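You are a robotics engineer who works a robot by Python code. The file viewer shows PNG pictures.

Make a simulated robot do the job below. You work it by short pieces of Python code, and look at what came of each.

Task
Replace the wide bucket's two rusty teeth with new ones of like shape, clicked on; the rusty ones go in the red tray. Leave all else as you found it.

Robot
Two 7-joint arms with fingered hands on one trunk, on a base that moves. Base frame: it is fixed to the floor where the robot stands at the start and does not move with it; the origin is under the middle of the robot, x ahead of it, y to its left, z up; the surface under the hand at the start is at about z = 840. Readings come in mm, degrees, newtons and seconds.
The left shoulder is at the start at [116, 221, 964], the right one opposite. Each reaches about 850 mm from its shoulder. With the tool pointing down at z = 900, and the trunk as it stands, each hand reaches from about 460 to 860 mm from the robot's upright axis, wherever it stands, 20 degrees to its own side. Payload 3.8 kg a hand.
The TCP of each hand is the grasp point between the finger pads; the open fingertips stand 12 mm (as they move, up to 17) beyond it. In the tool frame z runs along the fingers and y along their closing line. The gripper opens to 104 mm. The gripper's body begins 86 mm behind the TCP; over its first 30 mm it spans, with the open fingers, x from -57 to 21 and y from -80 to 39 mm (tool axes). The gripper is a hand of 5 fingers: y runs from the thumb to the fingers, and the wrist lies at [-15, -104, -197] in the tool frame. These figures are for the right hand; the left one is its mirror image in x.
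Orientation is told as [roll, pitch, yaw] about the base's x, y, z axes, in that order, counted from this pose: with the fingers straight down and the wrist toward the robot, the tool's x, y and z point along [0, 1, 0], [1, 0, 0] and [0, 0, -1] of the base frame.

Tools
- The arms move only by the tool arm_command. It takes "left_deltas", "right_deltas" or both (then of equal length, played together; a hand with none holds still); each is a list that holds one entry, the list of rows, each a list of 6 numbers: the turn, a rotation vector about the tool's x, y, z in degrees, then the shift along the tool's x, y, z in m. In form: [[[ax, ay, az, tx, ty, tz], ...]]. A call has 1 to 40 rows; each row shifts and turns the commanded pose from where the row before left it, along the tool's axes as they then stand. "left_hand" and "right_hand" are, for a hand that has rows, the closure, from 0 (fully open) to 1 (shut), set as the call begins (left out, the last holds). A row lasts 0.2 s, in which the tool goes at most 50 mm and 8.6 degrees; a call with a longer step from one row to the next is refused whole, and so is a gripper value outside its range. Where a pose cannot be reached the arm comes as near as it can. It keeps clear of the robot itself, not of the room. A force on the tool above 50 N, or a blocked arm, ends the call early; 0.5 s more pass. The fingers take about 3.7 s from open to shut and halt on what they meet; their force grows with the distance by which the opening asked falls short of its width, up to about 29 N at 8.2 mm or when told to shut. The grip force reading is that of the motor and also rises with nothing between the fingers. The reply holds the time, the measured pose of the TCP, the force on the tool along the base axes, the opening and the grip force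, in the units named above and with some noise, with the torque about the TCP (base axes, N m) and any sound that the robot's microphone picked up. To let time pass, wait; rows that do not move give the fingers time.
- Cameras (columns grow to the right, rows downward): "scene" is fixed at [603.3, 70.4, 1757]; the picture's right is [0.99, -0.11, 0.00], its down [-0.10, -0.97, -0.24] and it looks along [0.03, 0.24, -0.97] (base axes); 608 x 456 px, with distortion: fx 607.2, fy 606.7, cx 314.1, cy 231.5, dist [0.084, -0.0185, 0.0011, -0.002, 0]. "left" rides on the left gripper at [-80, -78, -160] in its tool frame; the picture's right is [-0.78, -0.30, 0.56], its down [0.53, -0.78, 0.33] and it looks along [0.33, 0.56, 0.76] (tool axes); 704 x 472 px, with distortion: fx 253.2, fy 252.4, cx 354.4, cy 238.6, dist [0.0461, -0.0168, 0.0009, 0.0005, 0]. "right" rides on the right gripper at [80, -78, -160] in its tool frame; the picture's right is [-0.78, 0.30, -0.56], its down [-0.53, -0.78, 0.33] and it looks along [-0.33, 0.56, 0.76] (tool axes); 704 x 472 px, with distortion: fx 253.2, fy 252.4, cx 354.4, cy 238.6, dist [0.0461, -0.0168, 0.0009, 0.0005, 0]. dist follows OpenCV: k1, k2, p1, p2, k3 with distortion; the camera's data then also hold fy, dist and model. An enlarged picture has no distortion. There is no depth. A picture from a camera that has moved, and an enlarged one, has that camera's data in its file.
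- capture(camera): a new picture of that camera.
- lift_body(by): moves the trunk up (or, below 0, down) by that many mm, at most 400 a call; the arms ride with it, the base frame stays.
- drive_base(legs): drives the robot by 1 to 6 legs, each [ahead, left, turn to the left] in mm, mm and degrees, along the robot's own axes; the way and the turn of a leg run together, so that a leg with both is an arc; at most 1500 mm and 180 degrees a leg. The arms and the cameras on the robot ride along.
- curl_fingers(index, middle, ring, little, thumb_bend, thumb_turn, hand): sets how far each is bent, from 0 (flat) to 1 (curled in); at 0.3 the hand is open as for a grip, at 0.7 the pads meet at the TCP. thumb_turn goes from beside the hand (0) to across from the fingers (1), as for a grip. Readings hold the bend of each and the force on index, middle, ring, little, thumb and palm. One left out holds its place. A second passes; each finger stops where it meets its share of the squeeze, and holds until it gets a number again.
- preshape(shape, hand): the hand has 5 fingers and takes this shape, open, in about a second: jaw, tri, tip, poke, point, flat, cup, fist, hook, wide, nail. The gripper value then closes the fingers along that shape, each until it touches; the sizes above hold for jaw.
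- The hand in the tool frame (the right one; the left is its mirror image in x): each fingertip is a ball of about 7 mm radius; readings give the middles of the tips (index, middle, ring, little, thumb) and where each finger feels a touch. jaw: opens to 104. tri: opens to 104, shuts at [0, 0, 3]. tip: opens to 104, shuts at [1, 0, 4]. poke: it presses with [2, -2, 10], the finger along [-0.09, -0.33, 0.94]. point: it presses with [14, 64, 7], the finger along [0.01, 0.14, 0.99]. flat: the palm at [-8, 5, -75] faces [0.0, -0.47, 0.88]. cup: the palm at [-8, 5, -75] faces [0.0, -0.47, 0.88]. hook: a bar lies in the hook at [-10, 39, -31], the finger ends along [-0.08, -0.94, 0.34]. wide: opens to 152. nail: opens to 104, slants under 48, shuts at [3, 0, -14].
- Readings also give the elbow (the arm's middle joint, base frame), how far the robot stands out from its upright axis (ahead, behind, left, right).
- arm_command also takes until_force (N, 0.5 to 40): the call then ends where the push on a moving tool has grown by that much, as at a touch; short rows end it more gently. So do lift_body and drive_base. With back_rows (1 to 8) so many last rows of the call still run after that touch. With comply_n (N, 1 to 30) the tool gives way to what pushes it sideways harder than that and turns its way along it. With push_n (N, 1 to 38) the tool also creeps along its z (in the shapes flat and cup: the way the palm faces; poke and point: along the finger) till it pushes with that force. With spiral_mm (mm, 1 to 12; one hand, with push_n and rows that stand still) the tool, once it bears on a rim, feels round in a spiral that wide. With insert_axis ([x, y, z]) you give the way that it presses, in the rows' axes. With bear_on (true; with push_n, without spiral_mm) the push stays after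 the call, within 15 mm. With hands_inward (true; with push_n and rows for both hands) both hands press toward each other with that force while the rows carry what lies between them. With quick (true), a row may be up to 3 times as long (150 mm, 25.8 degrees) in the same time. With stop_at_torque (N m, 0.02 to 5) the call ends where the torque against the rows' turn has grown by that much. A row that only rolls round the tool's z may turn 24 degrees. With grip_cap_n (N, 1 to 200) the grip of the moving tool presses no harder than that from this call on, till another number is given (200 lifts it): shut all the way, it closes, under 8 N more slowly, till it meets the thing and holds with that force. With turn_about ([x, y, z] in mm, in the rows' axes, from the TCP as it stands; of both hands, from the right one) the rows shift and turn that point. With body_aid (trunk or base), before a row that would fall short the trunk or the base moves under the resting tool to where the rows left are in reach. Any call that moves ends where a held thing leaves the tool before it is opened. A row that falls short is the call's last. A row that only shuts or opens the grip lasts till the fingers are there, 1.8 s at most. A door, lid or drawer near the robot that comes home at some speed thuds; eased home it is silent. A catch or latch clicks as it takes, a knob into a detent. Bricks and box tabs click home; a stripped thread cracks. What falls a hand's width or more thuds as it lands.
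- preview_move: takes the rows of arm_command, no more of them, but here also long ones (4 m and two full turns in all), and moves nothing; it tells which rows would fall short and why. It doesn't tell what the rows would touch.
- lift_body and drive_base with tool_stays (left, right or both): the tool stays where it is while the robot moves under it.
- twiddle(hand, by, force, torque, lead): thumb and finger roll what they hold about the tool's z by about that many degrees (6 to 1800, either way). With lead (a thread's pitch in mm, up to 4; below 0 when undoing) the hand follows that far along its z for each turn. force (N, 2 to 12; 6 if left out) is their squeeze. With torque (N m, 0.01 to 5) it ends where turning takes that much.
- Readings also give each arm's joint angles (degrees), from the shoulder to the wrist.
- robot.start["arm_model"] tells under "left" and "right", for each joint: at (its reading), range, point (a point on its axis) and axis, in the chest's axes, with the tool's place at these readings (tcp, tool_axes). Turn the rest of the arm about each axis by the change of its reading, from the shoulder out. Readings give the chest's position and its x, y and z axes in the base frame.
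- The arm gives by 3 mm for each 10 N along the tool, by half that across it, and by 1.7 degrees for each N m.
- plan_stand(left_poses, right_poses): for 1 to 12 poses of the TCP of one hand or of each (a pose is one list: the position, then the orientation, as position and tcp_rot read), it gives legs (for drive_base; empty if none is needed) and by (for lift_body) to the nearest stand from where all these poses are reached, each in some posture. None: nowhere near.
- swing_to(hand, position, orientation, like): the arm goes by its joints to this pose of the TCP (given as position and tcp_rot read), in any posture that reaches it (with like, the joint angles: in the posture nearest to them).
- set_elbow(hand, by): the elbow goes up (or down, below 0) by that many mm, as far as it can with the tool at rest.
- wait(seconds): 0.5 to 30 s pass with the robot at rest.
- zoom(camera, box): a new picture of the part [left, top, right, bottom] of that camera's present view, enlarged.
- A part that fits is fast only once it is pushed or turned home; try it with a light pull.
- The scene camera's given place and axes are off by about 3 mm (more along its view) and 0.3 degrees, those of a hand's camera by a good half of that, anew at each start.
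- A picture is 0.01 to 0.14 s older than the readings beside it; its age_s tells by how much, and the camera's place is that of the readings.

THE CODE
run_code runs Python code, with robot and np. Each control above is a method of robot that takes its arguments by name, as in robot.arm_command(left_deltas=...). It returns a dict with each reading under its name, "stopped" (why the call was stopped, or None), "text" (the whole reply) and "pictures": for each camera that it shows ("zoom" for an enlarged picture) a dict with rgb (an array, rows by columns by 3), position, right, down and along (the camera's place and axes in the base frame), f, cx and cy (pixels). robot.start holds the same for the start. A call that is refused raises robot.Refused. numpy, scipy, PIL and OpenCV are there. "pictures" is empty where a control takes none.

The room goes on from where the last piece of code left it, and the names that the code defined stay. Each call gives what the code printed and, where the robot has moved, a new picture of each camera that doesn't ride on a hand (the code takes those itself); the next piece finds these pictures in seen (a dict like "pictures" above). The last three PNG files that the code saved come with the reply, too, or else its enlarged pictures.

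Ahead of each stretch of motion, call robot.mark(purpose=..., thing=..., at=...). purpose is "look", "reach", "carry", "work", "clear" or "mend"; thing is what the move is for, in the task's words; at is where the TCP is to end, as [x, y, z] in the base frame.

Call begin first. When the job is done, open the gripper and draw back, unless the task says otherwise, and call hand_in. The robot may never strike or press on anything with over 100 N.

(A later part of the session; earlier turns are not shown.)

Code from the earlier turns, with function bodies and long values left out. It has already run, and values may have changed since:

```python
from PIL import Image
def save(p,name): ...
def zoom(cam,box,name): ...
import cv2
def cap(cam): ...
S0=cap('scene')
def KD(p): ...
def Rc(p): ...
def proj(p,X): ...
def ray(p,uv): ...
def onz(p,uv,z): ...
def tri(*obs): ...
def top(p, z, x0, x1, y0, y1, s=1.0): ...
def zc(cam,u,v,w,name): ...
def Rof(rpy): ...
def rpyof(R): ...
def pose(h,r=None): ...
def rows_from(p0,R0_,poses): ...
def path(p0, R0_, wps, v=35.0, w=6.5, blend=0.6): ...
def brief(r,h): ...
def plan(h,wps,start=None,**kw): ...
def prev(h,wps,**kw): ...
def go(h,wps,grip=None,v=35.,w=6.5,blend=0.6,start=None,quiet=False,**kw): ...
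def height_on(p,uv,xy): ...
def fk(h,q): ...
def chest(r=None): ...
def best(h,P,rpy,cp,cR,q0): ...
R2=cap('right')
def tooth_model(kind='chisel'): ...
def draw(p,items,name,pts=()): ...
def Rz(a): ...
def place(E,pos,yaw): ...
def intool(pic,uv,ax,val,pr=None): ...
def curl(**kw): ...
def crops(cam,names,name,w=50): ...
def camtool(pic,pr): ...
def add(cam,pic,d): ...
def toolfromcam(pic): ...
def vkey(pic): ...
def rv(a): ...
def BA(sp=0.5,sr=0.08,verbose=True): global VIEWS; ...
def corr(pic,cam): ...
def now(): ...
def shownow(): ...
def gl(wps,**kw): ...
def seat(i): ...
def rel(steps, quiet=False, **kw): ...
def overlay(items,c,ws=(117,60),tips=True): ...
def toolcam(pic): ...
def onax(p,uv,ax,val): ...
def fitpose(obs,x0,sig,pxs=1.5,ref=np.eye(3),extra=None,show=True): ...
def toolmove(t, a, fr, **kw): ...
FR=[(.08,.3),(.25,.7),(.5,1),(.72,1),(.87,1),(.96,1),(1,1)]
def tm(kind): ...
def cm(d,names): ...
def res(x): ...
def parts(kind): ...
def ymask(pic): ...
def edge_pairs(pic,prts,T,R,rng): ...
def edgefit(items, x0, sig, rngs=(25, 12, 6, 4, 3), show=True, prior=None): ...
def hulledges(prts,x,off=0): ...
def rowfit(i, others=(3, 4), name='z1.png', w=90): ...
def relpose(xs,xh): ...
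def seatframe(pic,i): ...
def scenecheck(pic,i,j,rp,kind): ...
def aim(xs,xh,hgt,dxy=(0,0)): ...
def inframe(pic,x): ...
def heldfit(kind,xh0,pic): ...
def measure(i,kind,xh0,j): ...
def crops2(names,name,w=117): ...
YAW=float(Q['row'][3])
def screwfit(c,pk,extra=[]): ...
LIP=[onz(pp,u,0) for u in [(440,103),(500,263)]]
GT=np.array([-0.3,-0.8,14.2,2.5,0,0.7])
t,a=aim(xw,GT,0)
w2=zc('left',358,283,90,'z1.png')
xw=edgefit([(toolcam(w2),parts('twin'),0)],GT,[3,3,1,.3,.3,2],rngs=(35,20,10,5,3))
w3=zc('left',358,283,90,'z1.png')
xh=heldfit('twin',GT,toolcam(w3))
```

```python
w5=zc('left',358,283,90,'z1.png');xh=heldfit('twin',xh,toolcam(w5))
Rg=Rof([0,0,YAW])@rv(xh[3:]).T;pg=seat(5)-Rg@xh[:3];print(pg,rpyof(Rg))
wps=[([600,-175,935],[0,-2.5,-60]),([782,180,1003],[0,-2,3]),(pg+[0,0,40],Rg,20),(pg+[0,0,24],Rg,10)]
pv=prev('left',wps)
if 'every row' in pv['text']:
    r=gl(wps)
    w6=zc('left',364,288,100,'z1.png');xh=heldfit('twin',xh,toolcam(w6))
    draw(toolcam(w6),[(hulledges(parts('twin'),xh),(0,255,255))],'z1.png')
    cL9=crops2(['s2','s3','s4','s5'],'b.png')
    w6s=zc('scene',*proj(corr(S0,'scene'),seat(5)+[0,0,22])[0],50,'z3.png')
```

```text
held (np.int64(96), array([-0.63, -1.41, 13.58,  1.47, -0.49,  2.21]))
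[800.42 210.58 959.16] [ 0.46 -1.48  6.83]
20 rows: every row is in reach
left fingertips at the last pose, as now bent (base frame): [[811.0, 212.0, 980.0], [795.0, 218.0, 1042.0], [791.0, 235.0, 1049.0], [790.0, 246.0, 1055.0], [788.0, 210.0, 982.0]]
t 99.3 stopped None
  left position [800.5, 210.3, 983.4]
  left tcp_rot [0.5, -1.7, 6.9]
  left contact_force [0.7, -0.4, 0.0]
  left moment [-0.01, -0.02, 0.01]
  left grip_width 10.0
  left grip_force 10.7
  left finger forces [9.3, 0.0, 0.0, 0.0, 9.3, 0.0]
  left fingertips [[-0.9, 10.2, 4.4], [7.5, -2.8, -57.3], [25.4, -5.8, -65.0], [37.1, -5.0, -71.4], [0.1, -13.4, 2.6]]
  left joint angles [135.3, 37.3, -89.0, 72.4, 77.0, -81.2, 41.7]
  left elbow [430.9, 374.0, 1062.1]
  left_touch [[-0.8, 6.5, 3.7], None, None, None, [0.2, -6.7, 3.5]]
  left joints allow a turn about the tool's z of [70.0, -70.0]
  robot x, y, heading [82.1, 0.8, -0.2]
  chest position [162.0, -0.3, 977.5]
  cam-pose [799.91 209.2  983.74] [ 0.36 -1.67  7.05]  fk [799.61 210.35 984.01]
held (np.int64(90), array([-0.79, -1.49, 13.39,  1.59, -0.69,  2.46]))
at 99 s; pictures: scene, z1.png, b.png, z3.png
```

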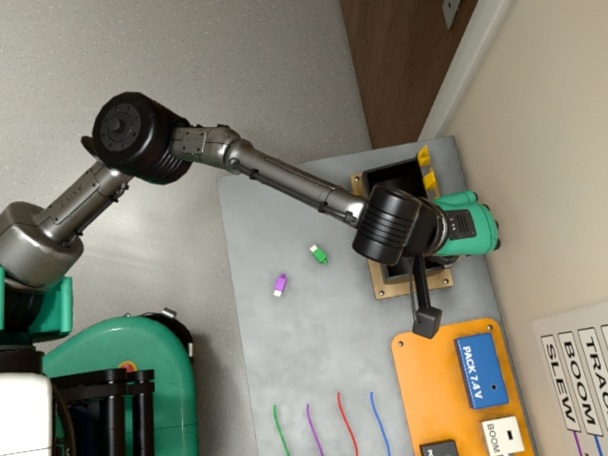

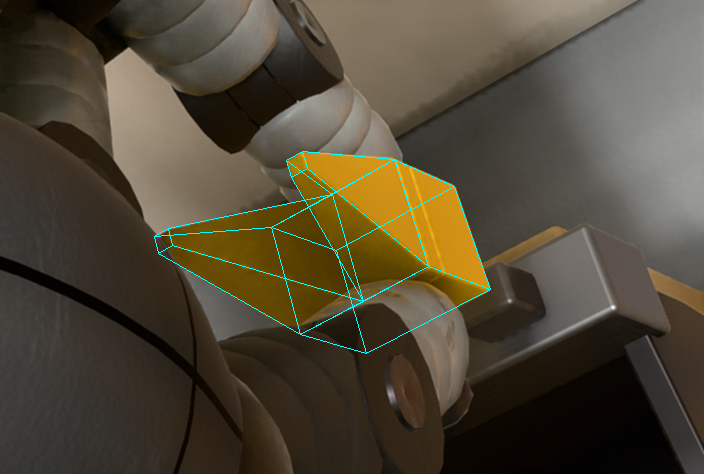

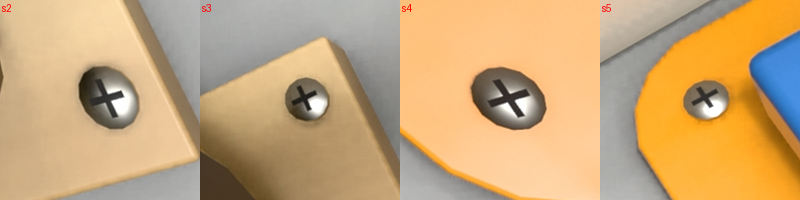

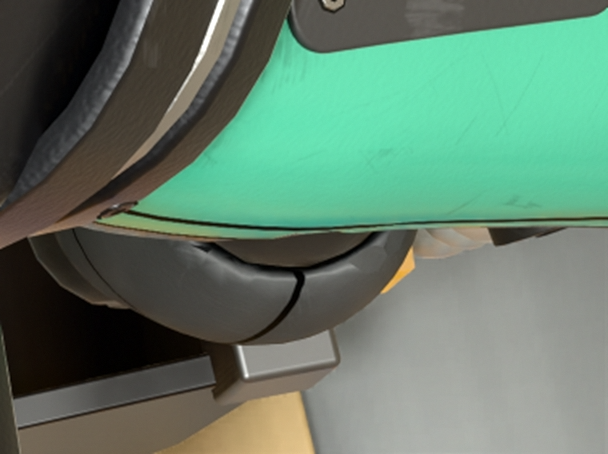

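```python
xs=screwfit(cL9,{'s2':(107,98),'s3':(304,98),'s4':(509,98),'s5':(705,97)})
pp=inframe(toolcam(w6),xs);print('lip',[onz(pp,u,0) for u in [(586,224),(615,307)]],LIP)
xh=np.array([-0.72,-1.45,13.5,1.53,-0.6,2.35]);print(relpose(xs,xh))
t,a=aim(xs,xh,10.3,(-0.05,-0.05));print(t,a)
r=toolmove(t,a,[(.15,.4),(.5,.85),(.8,1),(.95,1),(1,1),(1,1)])
w7=zc('left',364,288,100,'z1.png');xh=heldfit('twin',xh,toolcam(w7))
draw(toolcam(w7),[(hulledges(parts('twin'),xh),(0,255,255))],'z1.png')
cL10=crops2(['s2','s3','s4','s5'],'b.png')
```

```text
seat by readings [ 0.56 -1.49 38.17  1.66 -0.4   2.43]
fit [-0.46 -1.59 38.02  1.66 -0.4   2.41] +- [0.21 0.2  0.48 0.1  0.1  0.07] res [-0.3, 0.6, 0.5, -0.1, -0.4, -0.3, 0.4, -0.2]
lip [array([-12.98,   4.93,   0.  ]), array([-12.66,  -5.88,   0.  ])] [array([-12.86,   5.19,   0.  ]), array([-12.28,  -5.61,   0.  ])]
[ -0.45  -0.55 -24.51  -0.13  -0.19  -0.05]
[ 0.23  0.13 14.23] [0.12 0.2  0.06]
t 100.6 stopped None
  left position [801.4, 210.3, 968.5]
  left tcp_rot [0.5, -1.8, 6.9]
  left contact_force [-0.5, -0.9, -1.0]
  left moment [0.0, 0.0, 0.01]
  left grip_width 10.0
  left grip_force 9.7
  left finger forces [9.3, 0.0, 0.1, 0.0, 9.2, 0.0]
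  left fingertips [[-0.9, 10.2, 4.4], [7.5, -2.8, -57.3], [25.4, -5.8, -65.0], [37.1, -5.0, -71.4], [0.1, -13.4, 2.6]]
  left joint angles [133.9, 38.1, -89.2, 74.1, 76.0, -80.1, 42.8]
  left elbow [428.7, 378.4, 1053.5]
  left_touch [[-1.3, 6.2, 4.3], None, None, None, [-0.2, -7.3, 3.4]]
  left joints allow a turn about the tool's z of [70.0, -80.0]
  robot x, y, heading [82.1, 0.8, -0.2]
  chest position [162.1, -0.3, 977.5]
  cam-pose [800.95 208.98 968.49] [ 0.46 -1.61  7.08]  fk [800.92 209.59 969.17]
held (np.int64(90), array([-0.86, -1.56, 13.25,  1.6 , -0.69,  2.47]))
at 101 s; pictures: scene, z1.png, b.png
```

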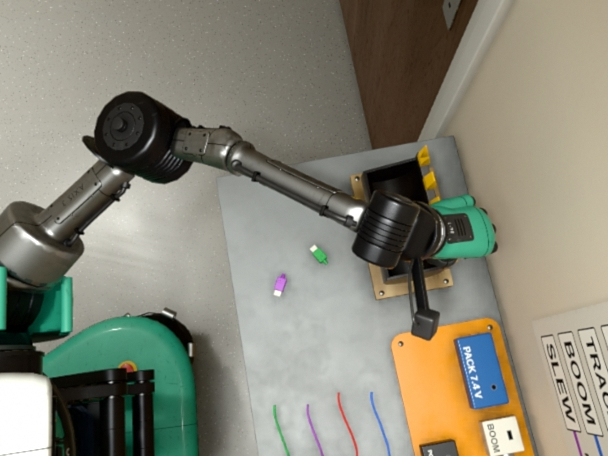

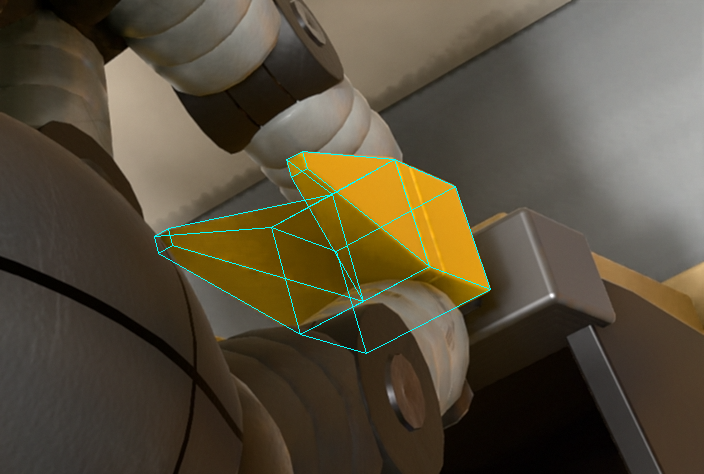

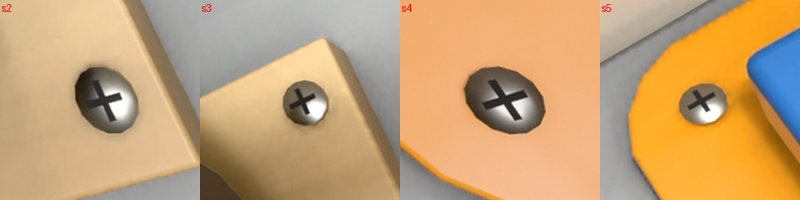

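```python
xs=screwfit(cL10,{'s2':(104,101),'s3':(302,101),'s4':(505,101),'s5':(701,101)})
pp=inframe(toolcam(w7),xs);print('lip',[onz(pp,u,0) for u in [(524,207),(551,295)]],LIP)
xh=np.array([-0.72,-1.45,13.5,1.53,-0.6,2.35]);rp=relpose(xs,xh);print(rp)
if np.hypot(rp[0],rp[1])<1.6:
    d=Rof([0,0,YAW])@[-rp[0]-0.1,-rp[1]-0.05,0];print(d)
    robot.mark(purpose='work',thing='new twin tooth onto its peg',at=(seat(5)+[0,0,13]).tolist())
    r=rel([[d[0],d[1],-0.6]]+[[0,0,-1]]*7,until_force=4)
    w8=zc('left',364,288,100,'z1.png');xh=heldfit('twin',xh,toolcam(w8))
    draw(toolcam(w8),[(hulledges(parts('twin'),xh),(0,255,255))],'z1.png')
    cL11=crops2(['s2','s3','s4','s5'],'b.png')
```

```text
seat by readings [ 0.95 -2.03 22.91  1.6  -0.5   2.46]
fit [ 0.67 -2.4  22.86  1.59 -0.5   2.4 ] +- [0.21 0.2  0.44 0.1  0.1  0.07] res [-0.6, 0.6, 0.5, 0.4, -0.6, -0.4, 1.1, -0.6]
lip [array([-13.13,   5.18,   0.  ]), array([-12.57,  -5.6 ,   0.  ])] [array([-12.86,   5.19,   0.  ]), array([-12.28,  -5.61,   0.  ])]
[-1.44  0.75 -9.37 -0.06 -0.1  -0.05]
at 101 s; pictures: none, as the robot has not moved
```

```python
def autopick(c,refc,refpk):
    out={}
    for k,uv in refpk.items():
        u=(refc[k]['off']+[uv[0]%200,uv[1]]).astype(int);h=20
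        g=lambda p:cv2.cvtColor(p['rgb'].astype(np.uint8),cv2.COLOR_RGB2GRAY).astype(np.float32)
        T=g(refc[k])[u[1]-h:u[1]+h+1,u[0]-h:u[0]+h+1];o=c[k]['off']+40
        m=cv2.matchTemplate(g(c[k])[o[1]:o[1]+120,o[0]:o[0]+120],T,cv2.TM_CCOEFF_NORMED)
        j,i=np.unravel_index(m.argmax(),m.shape)
        sub=lambda a,b,c:0.5*(a-c)/(a-2*b+c)
        out[k]=(40+h+i+sub(*m[j,i-1:i+2]),40+h+j+sub(*m[j-1:j+2,i]))
    return out
PK10={'s2':(104,101),'s3':(302,101),'s4':(505,101),'s5':(701,101)}
def measure5(xh0):
    w=zc('left',364,288,100,'z1.png');xh=heldfit('twin',xh0,toolcam(w))
    c=crops2(['s2','s3','s4','s5'],'b.png');xs=screwfit(c,autopick(c,cL10,PK10))
    draw(toolcam(w),[(hulledges(parts('twin'),xh),(0,255,255))],'z1.png')
    rp=relpose(xs,xh);print('REL',rp);return xs,xh,rp
d=Rof([0,0,YAW])@[-rp[0]-0.15,-rp[1]-0.05,0]
r=rel([[d[0],d[1],0],[0,0,0],[0,0,0]])
XH=xh.copy()
xs,xh,rp=measure5(XH);print(relpose(xs,XH))
```

```text
t 101.5 stopped None
  left position [800.1, 211.0, 968.6]
  left tcp_rot [0.5, -1.8, 6.9]
  left contact_force [0.2, 0.0, 0.0]
  left moment [0.0, -0.01, -0.04]
  left grip_width 9.9
  left grip_force 10.1
  left finger forces [9.3, 0.0, 0.0, 0.1, 9.4, 0.0]
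  left fingertips [[-0.9, 10.2, 4.4], [7.5, -2.8, -57.3], [25.4, -5.8, -65.0], [37.1, -5.0, -71.4], [0.0, -11.8, 1.5]]
  left joint angles [133.8, 38.5, -89.2, 74.5, 76.0, -80.1, 42.9]
  left elbow [428.3, 381.4, 1056.6]
  left_mean force [-0.18, 0.15, -0.45]
  left_touch [[-0.8, 6.0, 3.9], None, None, None, [-0.3, -7.2, 3.3]]
  right_mean force [-0.09, -0.2, -0.05]
  left joints allow a turn about the tool's z of [70.0, -80.0]
  robot x, y, heading [82.1, 0.8, -0.2]
  chest position [162.0, -0.3, 977.5]
  cam-pose [799.09 210.49 968.89] [ 0.4 -1.6  7. ]  fk [799.82 211.25 967.81]
held (np.int64(86), array([-0.86, -1.48, 13.35,  1.64, -0.7 ,  2.18]))
seat by readings [-0.75 -0.37 23.34  1.59 -0.43  2.37]
fit [-0.63 -1.38 22.59  1.59 -0.43  2.36] +- [0.21 0.2  0.44 0.1  0.1  0.07] res [-0.4, 0.8, 0.5, 0.6, -0.5, -0.8, 0.8, -0.4]
REL [-0.31 -0.35 -9.22  0.04 -0.27 -0.17]
[-0.17 -0.32 -9.08 -0.06 -0.17 -0.01]
at 102 s; pictures: scene, b.png, z1.png
```

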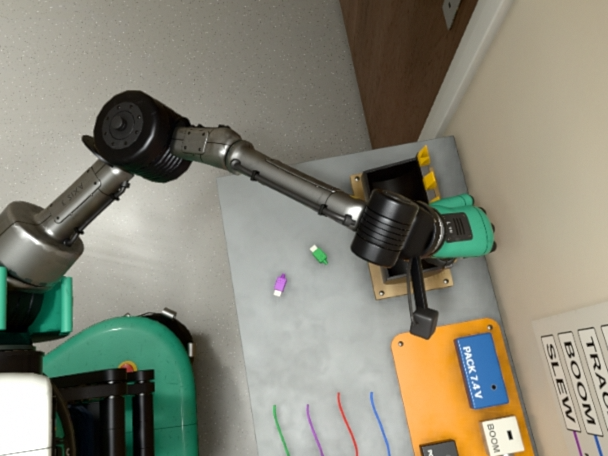

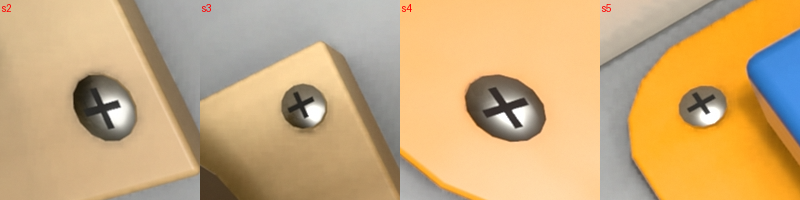

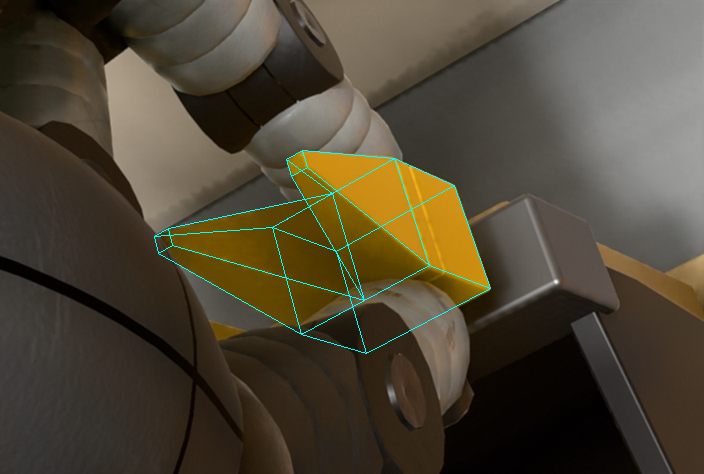

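```python
robot.mark(purpose='work',thing='new twin tooth onto its peg',at=(seat(5)+[0,0,13]).tolist())
r=rel([[0.15,0.05,-0.8]]+[[0,0,-1]]*6,until_force=4)
xs,xh,rp=measure5(XH)
```

```text
t 103.2 stopped None
  left position [800.0, 211.8, 963.3]
  left tcp_rot [0.5, -1.7, 6.9]
  left contact_force [-1.4, 0.1, 0.3]
  left moment [-0.02, 0.0, -0.02]
  left grip_width 8.9
  left grip_force 10.4
  left finger forces [8.5, 0.1, 0.0, 0.0, 9.4, 0.0]
  left fingertips [[-1.2, 11.4, 4.1], [7.5, -2.8, -57.3], [24.8, -4.5, -65.3], [37.1, -5.0, -71.4], [0.0, -11.8, 1.5]]
  left joint angles [133.3, 38.7, -89.2, 75.0, 75.7, -79.7, 43.2]
  left elbow [429.5, 382.6, 1051.3]
  left_touch [[-1.2, 5.9, 4.2], None, None, None, [0.2, -6.7, 3.5]]
  left joints allow a turn about the tool's z of [80.0, -80.0]
  robot x, y, heading [82.0, 0.8, -0.2]
  chest position [161.9, -0.3, 977.5]
  cam-pose [800.17 211.67 963.43] [ 0.45 -1.57  7.02]  fk [800.19 210.33 963.14]
held (np.int64(87), array([-0.44, -1.42, 13.59,  5.07,  0.7 ,  1.17]))
seat by readings [-1.77 -1.43 17.84  1.56 -0.49  2.4 ]
fit [-0.57 -1.71 17.24  1.56 -0.48  2.38] +- [0.2  0.2  0.43 0.1  0.1  0.06] res [-0.4, 0.5, 0.5, 0.6, -0.4, -0.6, 0.7, -0.5]
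REL [ 0.11  0.18 -3.66  3.53  1.09 -1.24]
at 103 s; pictures: scene, b.png, z1.png
```

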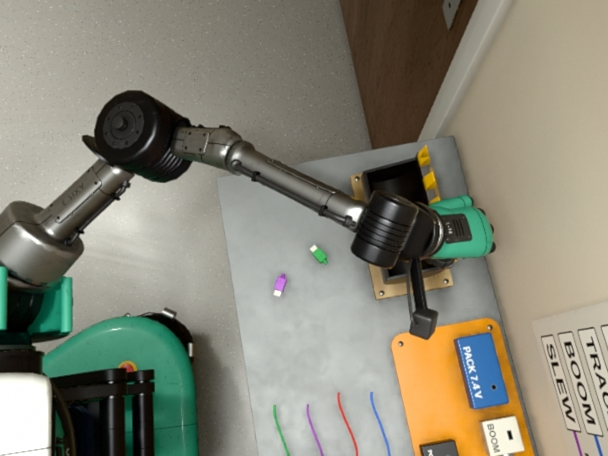

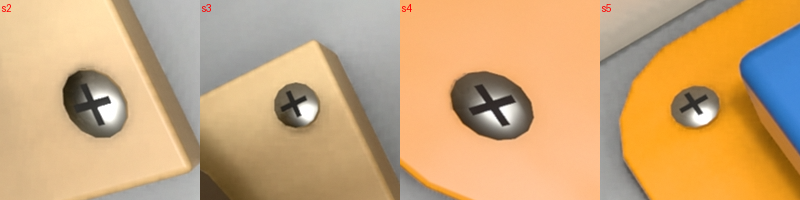

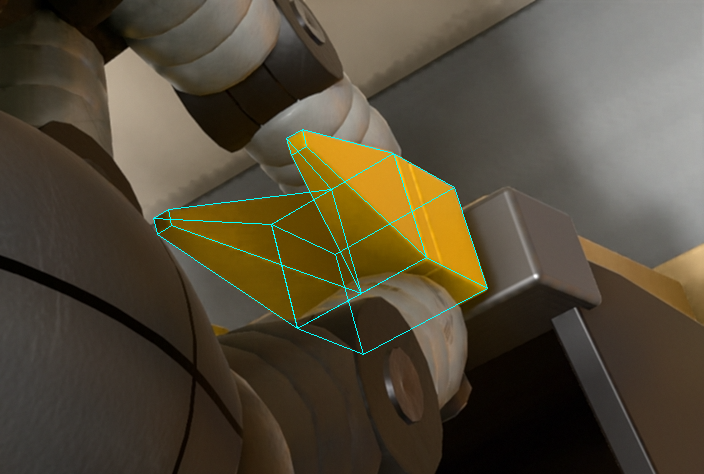

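```python
r=rel([[-0.9,0.1,-0.5]]+[[0,0,-1]]*9,until_force=11)
xs,xh,rp=measure5(xh)
```

```text
t 105.4 stopped None
  left position [799.1, 210.7, 957.6]
  left tcp_rot [0.4, -1.9, 7.0]
  left contact_force [1.6, -0.1, 8.1]
  left moment [-0.04, -0.05, 0.01]
  left grip_width 8.8
  left grip_force 9.9
  left finger forces [10.9, 0.0, 0.0, 0.0, 9.9, 0.1]
  left fingertips [[-1.2, 11.4, 4.1], [7.5, -2.8, -57.3], [24.8, -4.5, -65.3], [37.1, -5.0, -71.4], [-0.3, -11.9, 2.4]]
  left joint angles [132.6, 39.6, -89.2, 76.4, 75.0, -79.1, 44.0]
  left elbow [426.2, 385.9, 1047.7]
  left_touch [[-1.3, 6.5, 3.5], None, None, None, [0.1, -5.7, 1.1]]
  left joints allow a turn about the tool's z of [80.0, -80.0]
  robot x, y, heading [82.0, 0.8, -0.2]
  chest position [161.1, -0.5, 977.7]
  heard snap
  cam-pose [800.01 210.3  957.49] [ 0.22 -1.85  7.02]  fk [798.9  211.52 957.04]
held (np.int64(87), array([-0.81, -0.45, 12.34,  1.81, -0.2 ,  2.24]))
seat by readings [-0.34 -1.   11.92  1.84 -0.25  2.39]
fit [-1.17 -0.65 11.48  1.84 -0.26  2.36] +- [0.2  0.2  0.42 0.1  0.1  0.06] res [-0.5, 0.6, 0.4, 0.6, -0.5, -0.6, 0.9, -0.5]
REL [ 0.37  0.21  0.85 -0.03  0.06 -0.12]
at 105 s; pictures: scene, b.png, z1.png
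```

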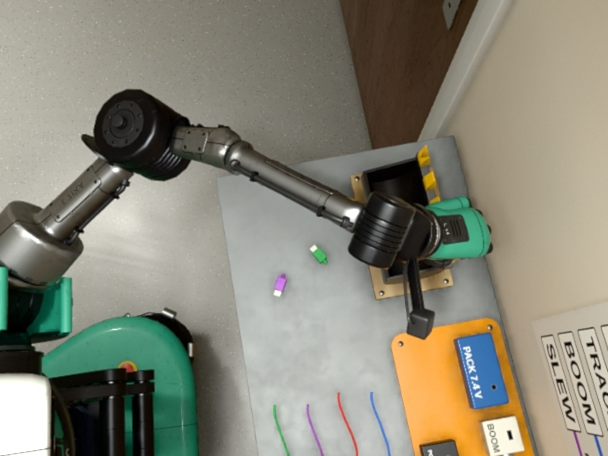

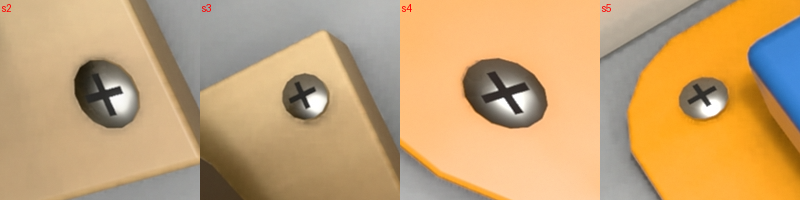

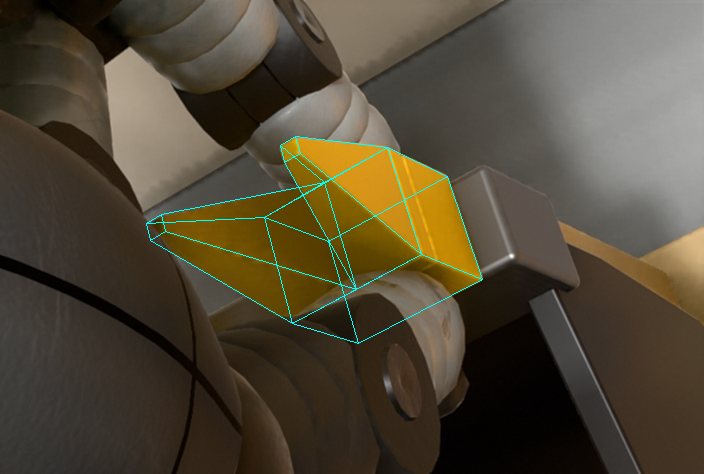

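```python
r=rel([[0,0,1.8]]*3+[[0,0,1.2]]*2+[[0,0,0]]*2)
xs,xh,rp=measure5(xh)
```

```text
t 106.9 stopped None
  left position [799.9, 210.9, 960.4]
  left tcp_rot [0.5, -1.6, 6.8]
  left contact_force [1.6, -2.5, -3.9]
  left moment [-0.04, -0.04, -0.01]
  left grip_width 8.4
  left grip_force 10.1
  left finger forces [9.0, 0.0, 0.1, 0.1, 8.0, 0.0]
  left fingertips [[-1.2, 11.4, 4.1], [7.5, -2.8, -57.3], [24.8, -4.5, -65.3], [37.1, -5.0, -71.4], [-0.2, -12.2, 1.1]]
  left joint angles [132.8, 39.3, -88.9, 76.0, 75.2, -79.7, 43.5]
  left elbow [428.1, 382.6, 1052.0]
  left_mean force [0.74, -1.24, -3.12]
  left_touch [[-0.7, 7.4, 3.9], None, None, None, [-0.7, -6.2, 2.8]]
  right_mean force [-0.19, 0.28, 0.12]
  left joints allow a turn about the tool's z of [80.0, -80.0]
  robot x, y, heading [82.1, 0.8, -0.2]
  chest position [163.0, 1.0, 977.3]
  cam-pose [798.49 211.86 959.52] [ 0.4  -1.55  6.99]  fk [799.71 212.44 958.76]
held (np.int64(90), array([-1.39, -0.86, 13.94,  1.28, -0.12,  2.27]))
seat by readings [-2.12  0.33 13.98  1.55 -0.43  2.36]
fit [-1.51 -0.8  13.58  1.54 -0.42  2.34] +- [0.2  0.2  0.42 0.1  0.1  0.06] res [-0.5, 0.7, 0.4, 0.5, -0.5, -0.7, 1.0, -0.5]
REL [ 0.11 -0.06  0.36 -0.25  0.31 -0.07]
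at 107 s; pictures: scene, b.png, z1.png
```

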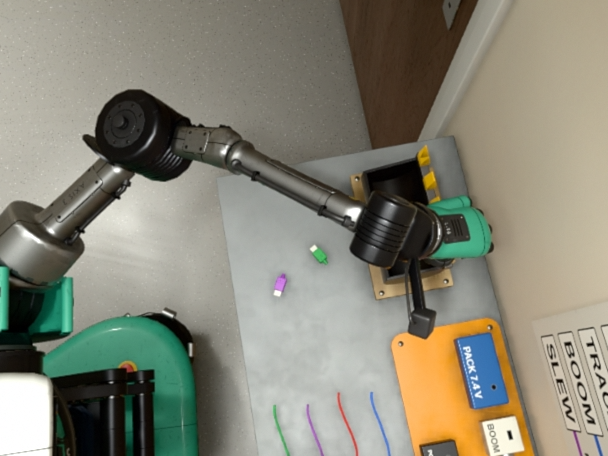

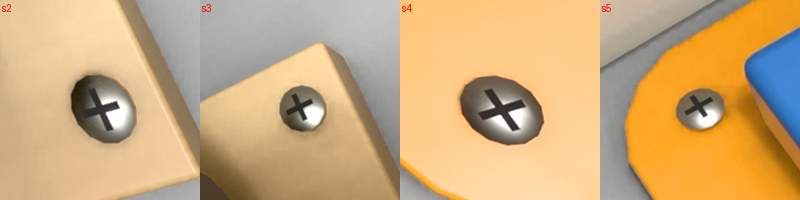

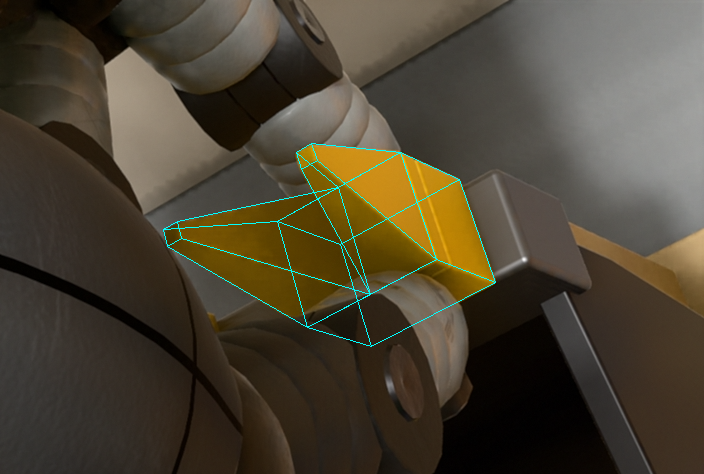

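```python
robot.mark(purpose='clear',thing='new twin tooth',at=[570,230,1080])
r=rel([[0,0,-1.5],[0,0,0]],left_hand=0.72)
if max(r['left_finger forces'])<0.8:
    p,R=now()
    r=gl([(p+[0,0,55],R,18),([570,230,1080],[0,-2,0],28)],grip=0.0)
    e=zc('left',*proj(corr(cap('left'),'left'),seat(3)+[0,0,10])[0],170,'z1.png')
    es=zoom('scene',[340,130,480,310],'z2.png')
    Le=cap('left');save(Le,'l.png')
    ec=corr(e,'left');R=Rof([0,0,YAW]);ec['position']=R.T@(ec['position']-seat(3))
    for k in('right','down','along'):ec[k]=R.T@ec[k]
    for i,kind in zip(range(1,6),['twin','chisel','chisel','chisel','twin']):
        print(i,kind,edgefit([(ec,parts(kind),0)],[(3-i)*36,0,0,0,0,0],[2,.01,3,.01,.01,.01],rngs=(12,6,3),show=False)[:3])
```

```text
t 107.8 stopped None
  left position [799.7, 213.2, 960.1]
  left tcp_rot [0.6, -1.7, 6.9]
  left contact_force [-0.2, 0.0, 0.6]
  left moment [0.01, -0.01, -0.01]
  left grip_width 14.0
  left grip_force 0.1
  left finger forces [0.0, 0.0, 0.1, 0.0, 0.0, 0.0]
  left fingertips [[-0.1, 15.2, 3.7], [7.5, -2.8, -57.3], [24.8, -4.5, -65.3], [36.5, -4.5, -70.1], [-0.5, -16.4, 3.5]]
  left joint angles [132.8, 39.3, -88.8, 75.9, 75.2, -79.8, 43.6]
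  left elbow [428.1, 382.6, 1052.0]
  left joints allow a turn about the tool's z of [80.0, -80.0]
  robot x, y, heading [82.0, 0.9, -0.2]
  chest position [162.9, 0.8, 977.3]
  cam-pose [798.28 210.79 959.28] [ 0.36 -1.63  7.08]  fk [799.56 212.92 959.92]
t 111.1 stopped None
  left position [573.0, 229.3, 1081.5]
  left tcp_rot [0.4, -1.8, -0.5]
  left contact_force [0.6, -0.4, 0.0]
  left moment [0.04, 0.04, 0.01]
  left grip_width 98.2
  left grip_force 0.1
  left finger forces [0.0, 0.1, 0.0, 0.0, 0.0, 0.1]
  left fingertips [[-0.1, 58.2, 3.0], [8.9, -3.4, -47.4], [25.7, -7.2, -56.1], [35.7, -10.0, -61.8], [0.3, -60.3, 2.1]]
  left joint angles [151.0, 61.3, -77.1, 109.0, 94.3, -102.1, 47.6]
  left elbow [323.7, 463.4, 1073.5]
  left joints allow a turn about the tool's z of [110.0, -40.0]
  robot x, y, heading [82.1, 0.8, -0.2]
  chest position [162.6, 0.4, 980.0]
  cam-pose [ 573.26  230.95 1081.49] [ 0.23 -1.83 -0.28]  fk [ 573.07  230.44 1083.94]
1 twin [68.65  0.   -2.71]
Traceback (most recent call last):
  File "code77", line 13, in <module>
    print(i,kind,edgefit([(ec,parts(kind),0)],[(3-i)*36,0,0,0,0,0],[2,.01,3,.01,.01,.01],rngs=(12,6,3),show=False)[:3])
                 ~~~~~~~^^^^^^^^^^^^^^^^^^^^^^^^^^^^^^^^^^^^^^^^^^^^^^^^^^^^^^^^^^^^^^^^^^^^^^^^^^^^^^^^^^^^^^^^^^
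  File "code44", line 43, in edgefit
    w=1/np.sqrt(1+(res(x)/(rng/(2 if it==0 else 4)))**2)
                   ~~~^^^
  File "code44", line 41, in res
    return np.concatenate([((proj(pic,M@rv(x[3:]).T+x[:3])-U)*N).sum(1) for pic,(M,U,N) in prs])
           ~~~~~~~~~~~~~~^^^^^^^^^^^^^^^^^^^^^^^^^^^^^^^^^^^^^^^^^^^^^^^^^^^^^^^^^^^^^^^^^^^^^^^
ValueError: need at least one array to concatenate
at 111 s; pictures: scene, z1.png, z2.png, l.png
```

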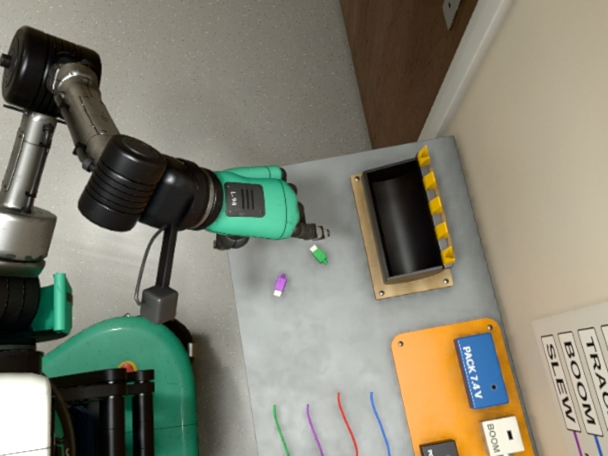

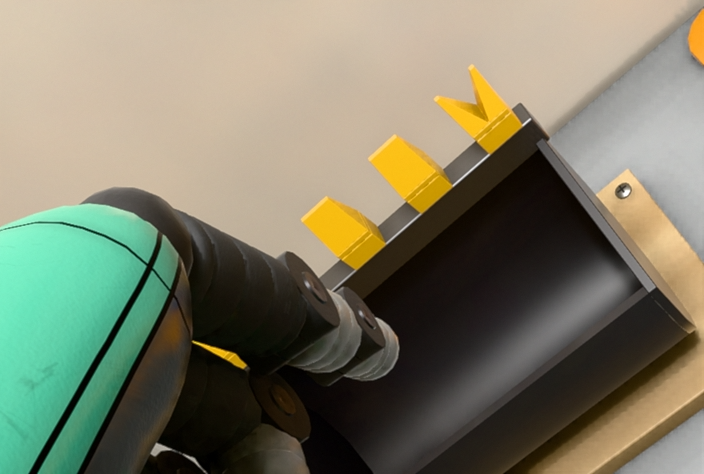

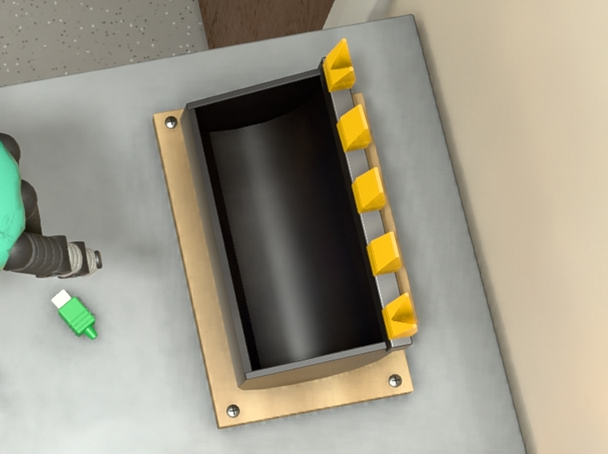

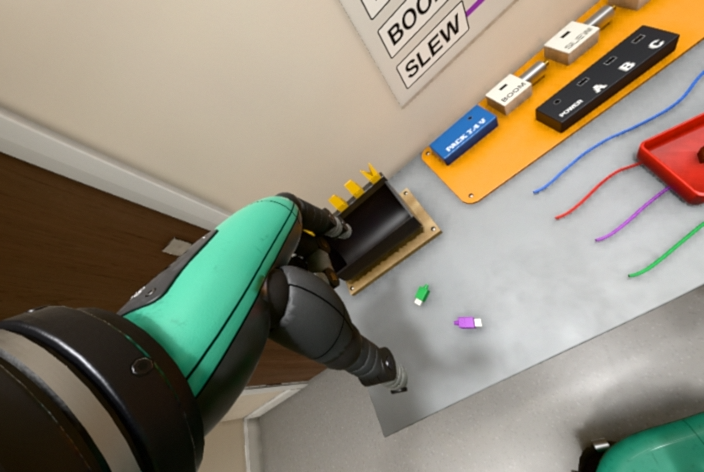

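```python
ims=[]
for i,kind in zip(range(1,6),['twin','chisel','chisel','chisel','twin']):
    s=zc('scene',*proj(corr(S0,'scene'),seat(i)+[0,0,15])[0],70,'z1.png')
    print(i,kind,edgefit([(seatframe(s,i),parts(kind),0)],np.zeros(6),[2,.01,5,.01,.01,3],rngs=(10,5,3),show=False))
z=zc('scene',437,207,170,'z1.png')
Re=cap('right');Image.fromarray(np.hstack([R2['rgb'][150:450,:330],Re['rgb'][150:450,:330]]).astype(np.uint8)).save('z2.png')
```

```text
1 twin [ 0.31 -0.    1.08  0.    0.    0.18]
2 chisel [ 0.47 -0.    1.62  0.    0.   -2.52]
3 chisel [ 0.35 -0.    1.4   0.    0.   -0.45]
4 chisel [ 0.33 -0.    1.33  0.   -0.   -0.49]
5 twin [ 0.18 -0.    0.67  0.   -0.    0.18]
at 111 s; pictures: z1.png, z2.png
```

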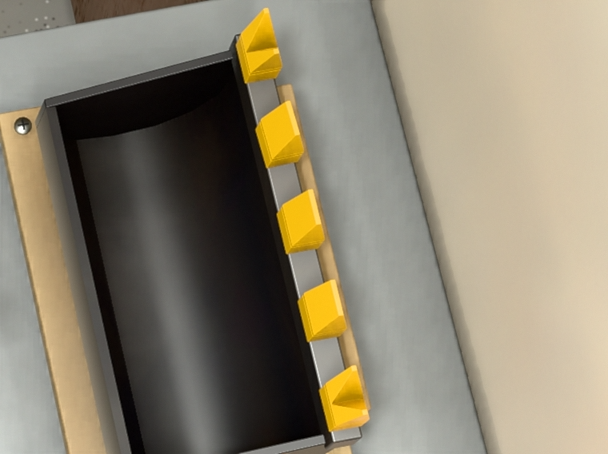

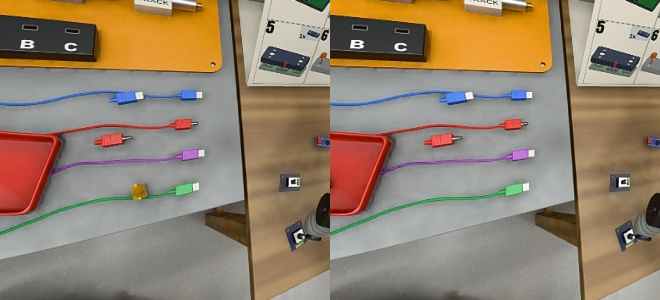

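Request:
hand_in()

```text
Handed in.
```

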